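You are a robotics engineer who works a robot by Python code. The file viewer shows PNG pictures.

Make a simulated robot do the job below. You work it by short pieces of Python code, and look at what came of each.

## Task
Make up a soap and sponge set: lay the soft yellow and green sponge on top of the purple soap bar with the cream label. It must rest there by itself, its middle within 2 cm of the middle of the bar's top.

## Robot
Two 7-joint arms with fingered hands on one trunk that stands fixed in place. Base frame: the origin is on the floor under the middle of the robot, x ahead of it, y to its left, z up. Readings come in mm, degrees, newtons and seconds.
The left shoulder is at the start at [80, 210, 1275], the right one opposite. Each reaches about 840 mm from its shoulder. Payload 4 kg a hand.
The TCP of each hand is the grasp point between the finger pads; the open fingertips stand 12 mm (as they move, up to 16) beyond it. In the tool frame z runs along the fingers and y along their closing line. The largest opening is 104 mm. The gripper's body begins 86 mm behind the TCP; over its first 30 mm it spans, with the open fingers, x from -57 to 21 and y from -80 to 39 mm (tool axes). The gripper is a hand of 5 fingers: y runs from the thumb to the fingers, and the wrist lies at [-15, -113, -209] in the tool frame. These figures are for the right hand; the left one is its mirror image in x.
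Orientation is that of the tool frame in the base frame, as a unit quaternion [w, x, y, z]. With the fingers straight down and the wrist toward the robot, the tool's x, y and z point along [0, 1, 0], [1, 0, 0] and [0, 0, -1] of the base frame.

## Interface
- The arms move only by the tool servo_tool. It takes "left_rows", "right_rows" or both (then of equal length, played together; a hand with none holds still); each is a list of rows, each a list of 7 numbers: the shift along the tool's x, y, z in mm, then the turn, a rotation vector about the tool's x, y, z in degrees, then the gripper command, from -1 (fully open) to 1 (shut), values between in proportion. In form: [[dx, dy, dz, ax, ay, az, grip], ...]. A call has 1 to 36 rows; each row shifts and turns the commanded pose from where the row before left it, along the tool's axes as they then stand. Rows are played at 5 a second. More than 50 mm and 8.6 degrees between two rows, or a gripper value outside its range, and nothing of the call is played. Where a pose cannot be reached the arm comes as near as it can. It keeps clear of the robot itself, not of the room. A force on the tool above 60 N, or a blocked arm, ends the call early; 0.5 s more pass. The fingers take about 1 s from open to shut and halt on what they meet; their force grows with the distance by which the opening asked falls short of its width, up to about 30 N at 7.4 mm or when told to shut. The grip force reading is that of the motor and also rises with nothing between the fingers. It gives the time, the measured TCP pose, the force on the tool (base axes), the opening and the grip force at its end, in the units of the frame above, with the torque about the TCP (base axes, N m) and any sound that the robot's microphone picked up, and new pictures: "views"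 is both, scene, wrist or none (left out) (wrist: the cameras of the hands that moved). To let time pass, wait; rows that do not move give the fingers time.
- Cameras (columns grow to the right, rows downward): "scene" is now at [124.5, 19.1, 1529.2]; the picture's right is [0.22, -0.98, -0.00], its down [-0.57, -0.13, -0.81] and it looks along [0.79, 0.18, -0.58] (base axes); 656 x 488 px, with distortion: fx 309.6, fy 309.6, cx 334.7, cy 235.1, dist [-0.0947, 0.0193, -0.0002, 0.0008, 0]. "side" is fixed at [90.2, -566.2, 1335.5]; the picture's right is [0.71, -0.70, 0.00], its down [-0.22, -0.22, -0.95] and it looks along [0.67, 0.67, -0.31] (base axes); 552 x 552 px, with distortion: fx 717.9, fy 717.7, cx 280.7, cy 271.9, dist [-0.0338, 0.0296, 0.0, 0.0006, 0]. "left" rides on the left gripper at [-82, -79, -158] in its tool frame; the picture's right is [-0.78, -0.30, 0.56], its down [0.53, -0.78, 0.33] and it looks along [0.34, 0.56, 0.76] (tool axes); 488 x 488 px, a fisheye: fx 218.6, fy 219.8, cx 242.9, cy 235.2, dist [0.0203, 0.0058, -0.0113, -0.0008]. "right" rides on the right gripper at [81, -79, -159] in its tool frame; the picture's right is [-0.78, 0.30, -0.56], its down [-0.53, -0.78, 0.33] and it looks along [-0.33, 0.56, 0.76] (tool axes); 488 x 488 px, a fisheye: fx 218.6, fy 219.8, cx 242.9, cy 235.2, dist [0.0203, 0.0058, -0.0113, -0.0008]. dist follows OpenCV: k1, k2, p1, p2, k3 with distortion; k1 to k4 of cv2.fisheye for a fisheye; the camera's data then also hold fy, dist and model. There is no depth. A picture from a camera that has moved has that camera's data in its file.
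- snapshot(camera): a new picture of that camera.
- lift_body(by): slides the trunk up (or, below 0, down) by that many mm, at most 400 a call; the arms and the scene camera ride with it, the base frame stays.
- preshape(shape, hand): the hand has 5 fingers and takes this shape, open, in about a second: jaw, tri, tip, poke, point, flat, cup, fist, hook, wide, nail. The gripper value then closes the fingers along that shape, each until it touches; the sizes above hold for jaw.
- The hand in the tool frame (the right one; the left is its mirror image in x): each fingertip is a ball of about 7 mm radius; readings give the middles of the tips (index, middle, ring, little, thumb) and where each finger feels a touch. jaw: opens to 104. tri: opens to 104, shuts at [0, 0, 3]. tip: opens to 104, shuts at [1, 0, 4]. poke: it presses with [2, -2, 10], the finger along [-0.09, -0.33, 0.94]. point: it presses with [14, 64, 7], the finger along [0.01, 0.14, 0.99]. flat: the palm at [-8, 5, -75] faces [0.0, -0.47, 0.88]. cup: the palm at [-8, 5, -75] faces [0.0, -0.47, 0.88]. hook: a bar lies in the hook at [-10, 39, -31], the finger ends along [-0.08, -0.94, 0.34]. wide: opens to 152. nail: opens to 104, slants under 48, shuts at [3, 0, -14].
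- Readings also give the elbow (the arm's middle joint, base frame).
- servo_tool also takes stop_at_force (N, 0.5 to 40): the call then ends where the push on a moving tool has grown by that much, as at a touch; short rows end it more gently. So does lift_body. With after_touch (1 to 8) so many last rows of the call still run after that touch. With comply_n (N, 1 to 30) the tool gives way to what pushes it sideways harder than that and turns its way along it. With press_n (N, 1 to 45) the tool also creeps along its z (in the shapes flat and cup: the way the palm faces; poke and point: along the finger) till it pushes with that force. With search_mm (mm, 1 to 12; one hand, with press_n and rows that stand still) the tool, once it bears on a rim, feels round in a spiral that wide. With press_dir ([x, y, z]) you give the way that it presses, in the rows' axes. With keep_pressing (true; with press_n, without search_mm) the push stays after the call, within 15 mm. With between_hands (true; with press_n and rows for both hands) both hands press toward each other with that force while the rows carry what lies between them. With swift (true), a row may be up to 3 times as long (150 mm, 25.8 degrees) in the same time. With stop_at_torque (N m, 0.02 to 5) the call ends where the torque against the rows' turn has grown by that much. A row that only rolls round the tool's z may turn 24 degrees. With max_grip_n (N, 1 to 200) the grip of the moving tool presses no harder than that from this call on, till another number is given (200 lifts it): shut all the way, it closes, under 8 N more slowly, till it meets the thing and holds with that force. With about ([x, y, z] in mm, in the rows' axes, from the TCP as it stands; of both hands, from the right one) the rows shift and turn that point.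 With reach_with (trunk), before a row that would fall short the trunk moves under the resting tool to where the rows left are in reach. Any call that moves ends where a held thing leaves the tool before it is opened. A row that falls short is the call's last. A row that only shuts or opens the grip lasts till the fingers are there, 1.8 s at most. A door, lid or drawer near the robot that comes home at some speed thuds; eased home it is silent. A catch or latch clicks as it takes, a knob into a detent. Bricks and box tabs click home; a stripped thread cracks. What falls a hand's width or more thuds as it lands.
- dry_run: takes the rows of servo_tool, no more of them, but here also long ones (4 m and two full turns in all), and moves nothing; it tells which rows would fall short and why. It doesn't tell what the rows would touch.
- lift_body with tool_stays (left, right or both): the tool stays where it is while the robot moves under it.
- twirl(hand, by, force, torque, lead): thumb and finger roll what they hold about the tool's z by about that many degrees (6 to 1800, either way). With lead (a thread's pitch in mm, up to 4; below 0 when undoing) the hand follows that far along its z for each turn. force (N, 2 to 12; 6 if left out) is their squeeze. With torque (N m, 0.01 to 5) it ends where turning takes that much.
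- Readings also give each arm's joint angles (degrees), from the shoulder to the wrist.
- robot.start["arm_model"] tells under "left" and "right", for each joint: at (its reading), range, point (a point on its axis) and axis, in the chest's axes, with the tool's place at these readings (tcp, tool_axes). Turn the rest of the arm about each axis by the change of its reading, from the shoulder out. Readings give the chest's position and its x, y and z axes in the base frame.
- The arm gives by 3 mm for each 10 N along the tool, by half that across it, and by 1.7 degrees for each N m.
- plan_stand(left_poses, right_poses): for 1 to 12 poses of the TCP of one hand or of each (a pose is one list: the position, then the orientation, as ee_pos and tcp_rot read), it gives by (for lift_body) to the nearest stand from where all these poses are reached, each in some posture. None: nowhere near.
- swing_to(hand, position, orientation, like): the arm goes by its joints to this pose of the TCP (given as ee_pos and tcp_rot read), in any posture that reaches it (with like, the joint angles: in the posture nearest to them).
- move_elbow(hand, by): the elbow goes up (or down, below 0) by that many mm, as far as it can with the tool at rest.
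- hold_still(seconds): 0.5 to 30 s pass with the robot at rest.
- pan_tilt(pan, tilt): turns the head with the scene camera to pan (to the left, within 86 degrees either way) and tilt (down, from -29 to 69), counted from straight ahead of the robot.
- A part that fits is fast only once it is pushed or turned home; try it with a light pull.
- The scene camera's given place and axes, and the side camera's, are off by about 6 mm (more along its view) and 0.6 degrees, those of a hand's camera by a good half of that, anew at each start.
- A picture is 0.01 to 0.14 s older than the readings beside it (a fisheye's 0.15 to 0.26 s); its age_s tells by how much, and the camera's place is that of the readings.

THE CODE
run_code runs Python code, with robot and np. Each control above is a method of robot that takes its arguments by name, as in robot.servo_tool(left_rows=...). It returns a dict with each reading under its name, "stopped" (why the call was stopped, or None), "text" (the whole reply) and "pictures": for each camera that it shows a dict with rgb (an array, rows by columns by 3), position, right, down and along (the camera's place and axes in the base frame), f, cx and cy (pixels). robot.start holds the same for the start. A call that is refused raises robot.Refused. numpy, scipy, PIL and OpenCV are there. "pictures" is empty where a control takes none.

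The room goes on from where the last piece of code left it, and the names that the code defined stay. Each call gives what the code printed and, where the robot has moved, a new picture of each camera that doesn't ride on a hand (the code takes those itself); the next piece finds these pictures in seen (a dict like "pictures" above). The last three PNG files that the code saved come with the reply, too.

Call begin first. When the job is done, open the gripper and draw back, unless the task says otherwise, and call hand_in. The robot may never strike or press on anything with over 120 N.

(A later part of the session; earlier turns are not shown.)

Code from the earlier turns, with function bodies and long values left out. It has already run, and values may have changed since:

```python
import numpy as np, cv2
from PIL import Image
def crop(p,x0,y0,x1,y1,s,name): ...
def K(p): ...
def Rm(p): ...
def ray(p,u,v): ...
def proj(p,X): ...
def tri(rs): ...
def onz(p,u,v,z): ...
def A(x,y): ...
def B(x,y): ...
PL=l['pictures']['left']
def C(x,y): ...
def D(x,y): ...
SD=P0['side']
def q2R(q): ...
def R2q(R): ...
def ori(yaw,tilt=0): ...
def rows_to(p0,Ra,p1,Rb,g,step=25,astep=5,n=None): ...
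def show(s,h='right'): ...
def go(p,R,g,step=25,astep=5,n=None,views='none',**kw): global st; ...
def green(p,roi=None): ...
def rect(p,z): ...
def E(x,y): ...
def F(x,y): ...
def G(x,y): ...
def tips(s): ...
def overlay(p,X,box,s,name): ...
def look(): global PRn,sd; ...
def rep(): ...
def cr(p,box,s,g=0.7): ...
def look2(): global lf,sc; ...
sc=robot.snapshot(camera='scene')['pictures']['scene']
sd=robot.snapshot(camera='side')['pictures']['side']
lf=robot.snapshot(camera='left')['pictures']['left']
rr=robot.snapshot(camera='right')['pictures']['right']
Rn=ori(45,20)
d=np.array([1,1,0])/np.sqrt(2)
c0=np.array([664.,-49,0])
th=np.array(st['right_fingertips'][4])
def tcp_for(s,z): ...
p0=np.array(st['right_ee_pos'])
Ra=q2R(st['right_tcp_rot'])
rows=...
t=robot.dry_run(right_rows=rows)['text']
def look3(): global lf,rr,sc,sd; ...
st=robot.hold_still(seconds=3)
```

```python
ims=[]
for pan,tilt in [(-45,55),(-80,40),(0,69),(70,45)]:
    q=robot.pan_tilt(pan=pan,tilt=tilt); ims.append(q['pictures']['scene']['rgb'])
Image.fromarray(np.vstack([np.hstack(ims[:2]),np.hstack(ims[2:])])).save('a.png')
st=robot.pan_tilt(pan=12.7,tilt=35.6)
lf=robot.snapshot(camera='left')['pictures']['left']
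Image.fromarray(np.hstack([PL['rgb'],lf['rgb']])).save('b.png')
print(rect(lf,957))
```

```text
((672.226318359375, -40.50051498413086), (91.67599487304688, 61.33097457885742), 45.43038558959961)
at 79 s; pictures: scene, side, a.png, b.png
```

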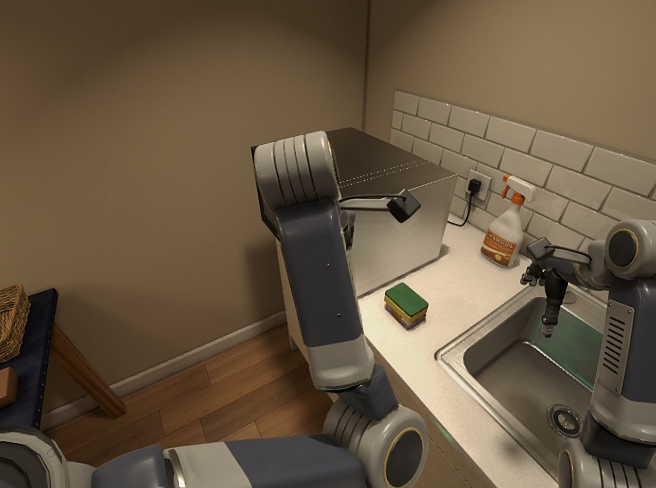

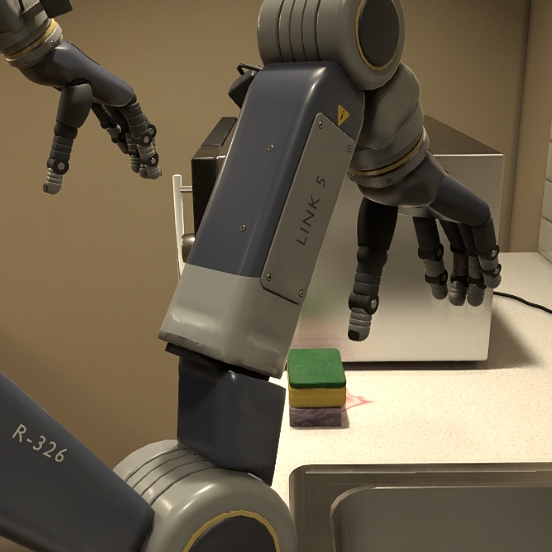

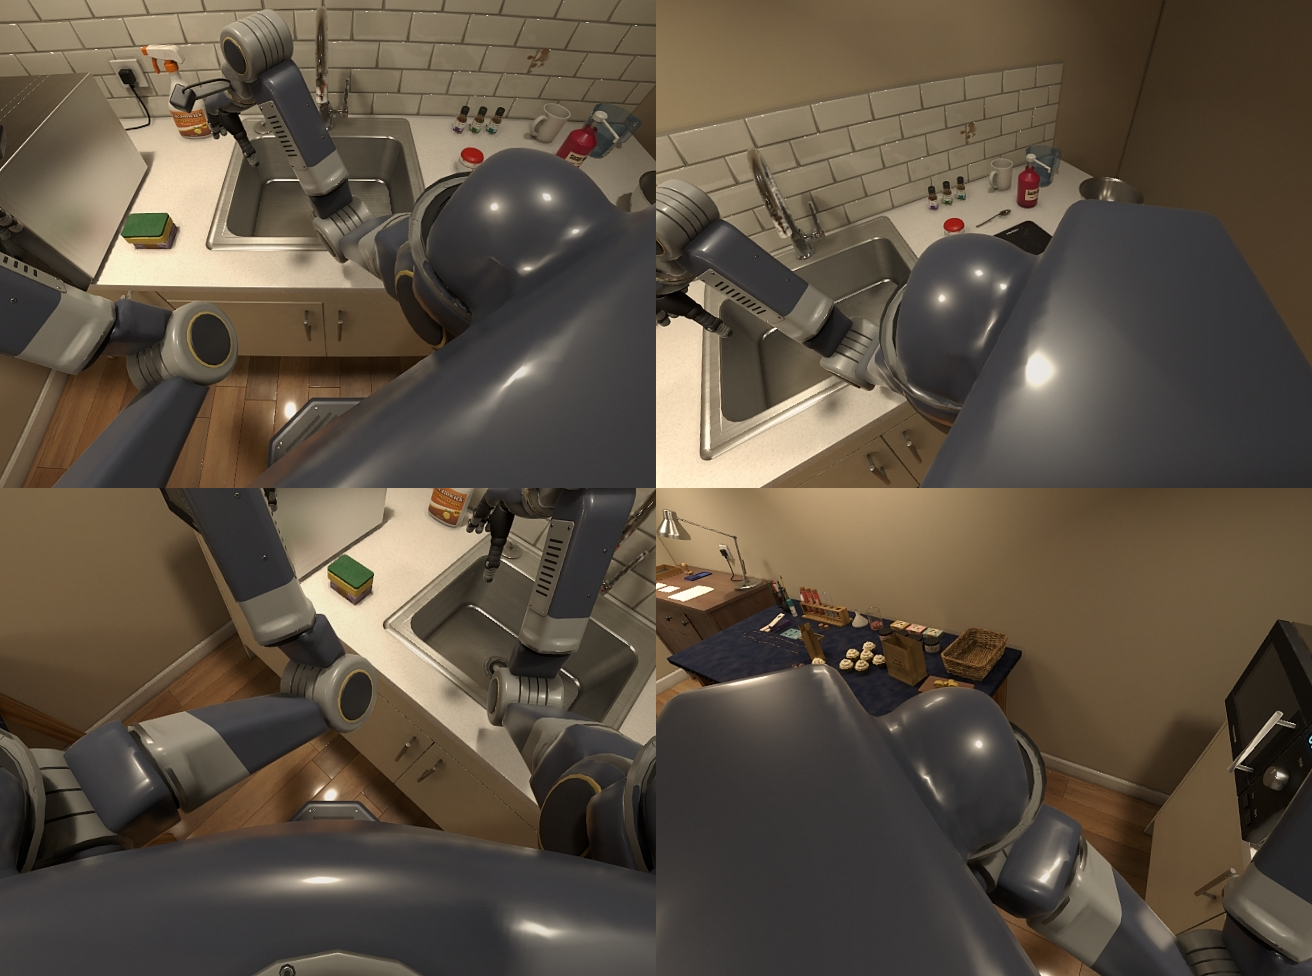

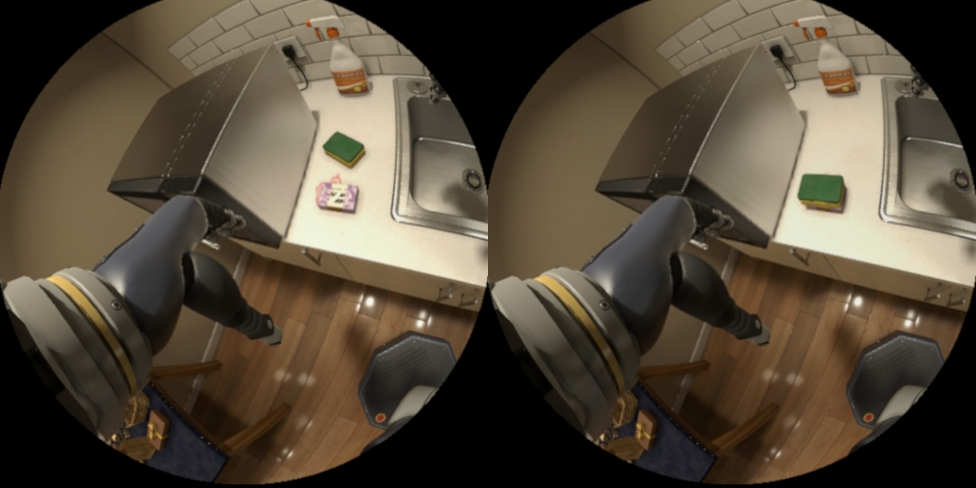

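Request:
hand_in()

```text
Handed in.
```

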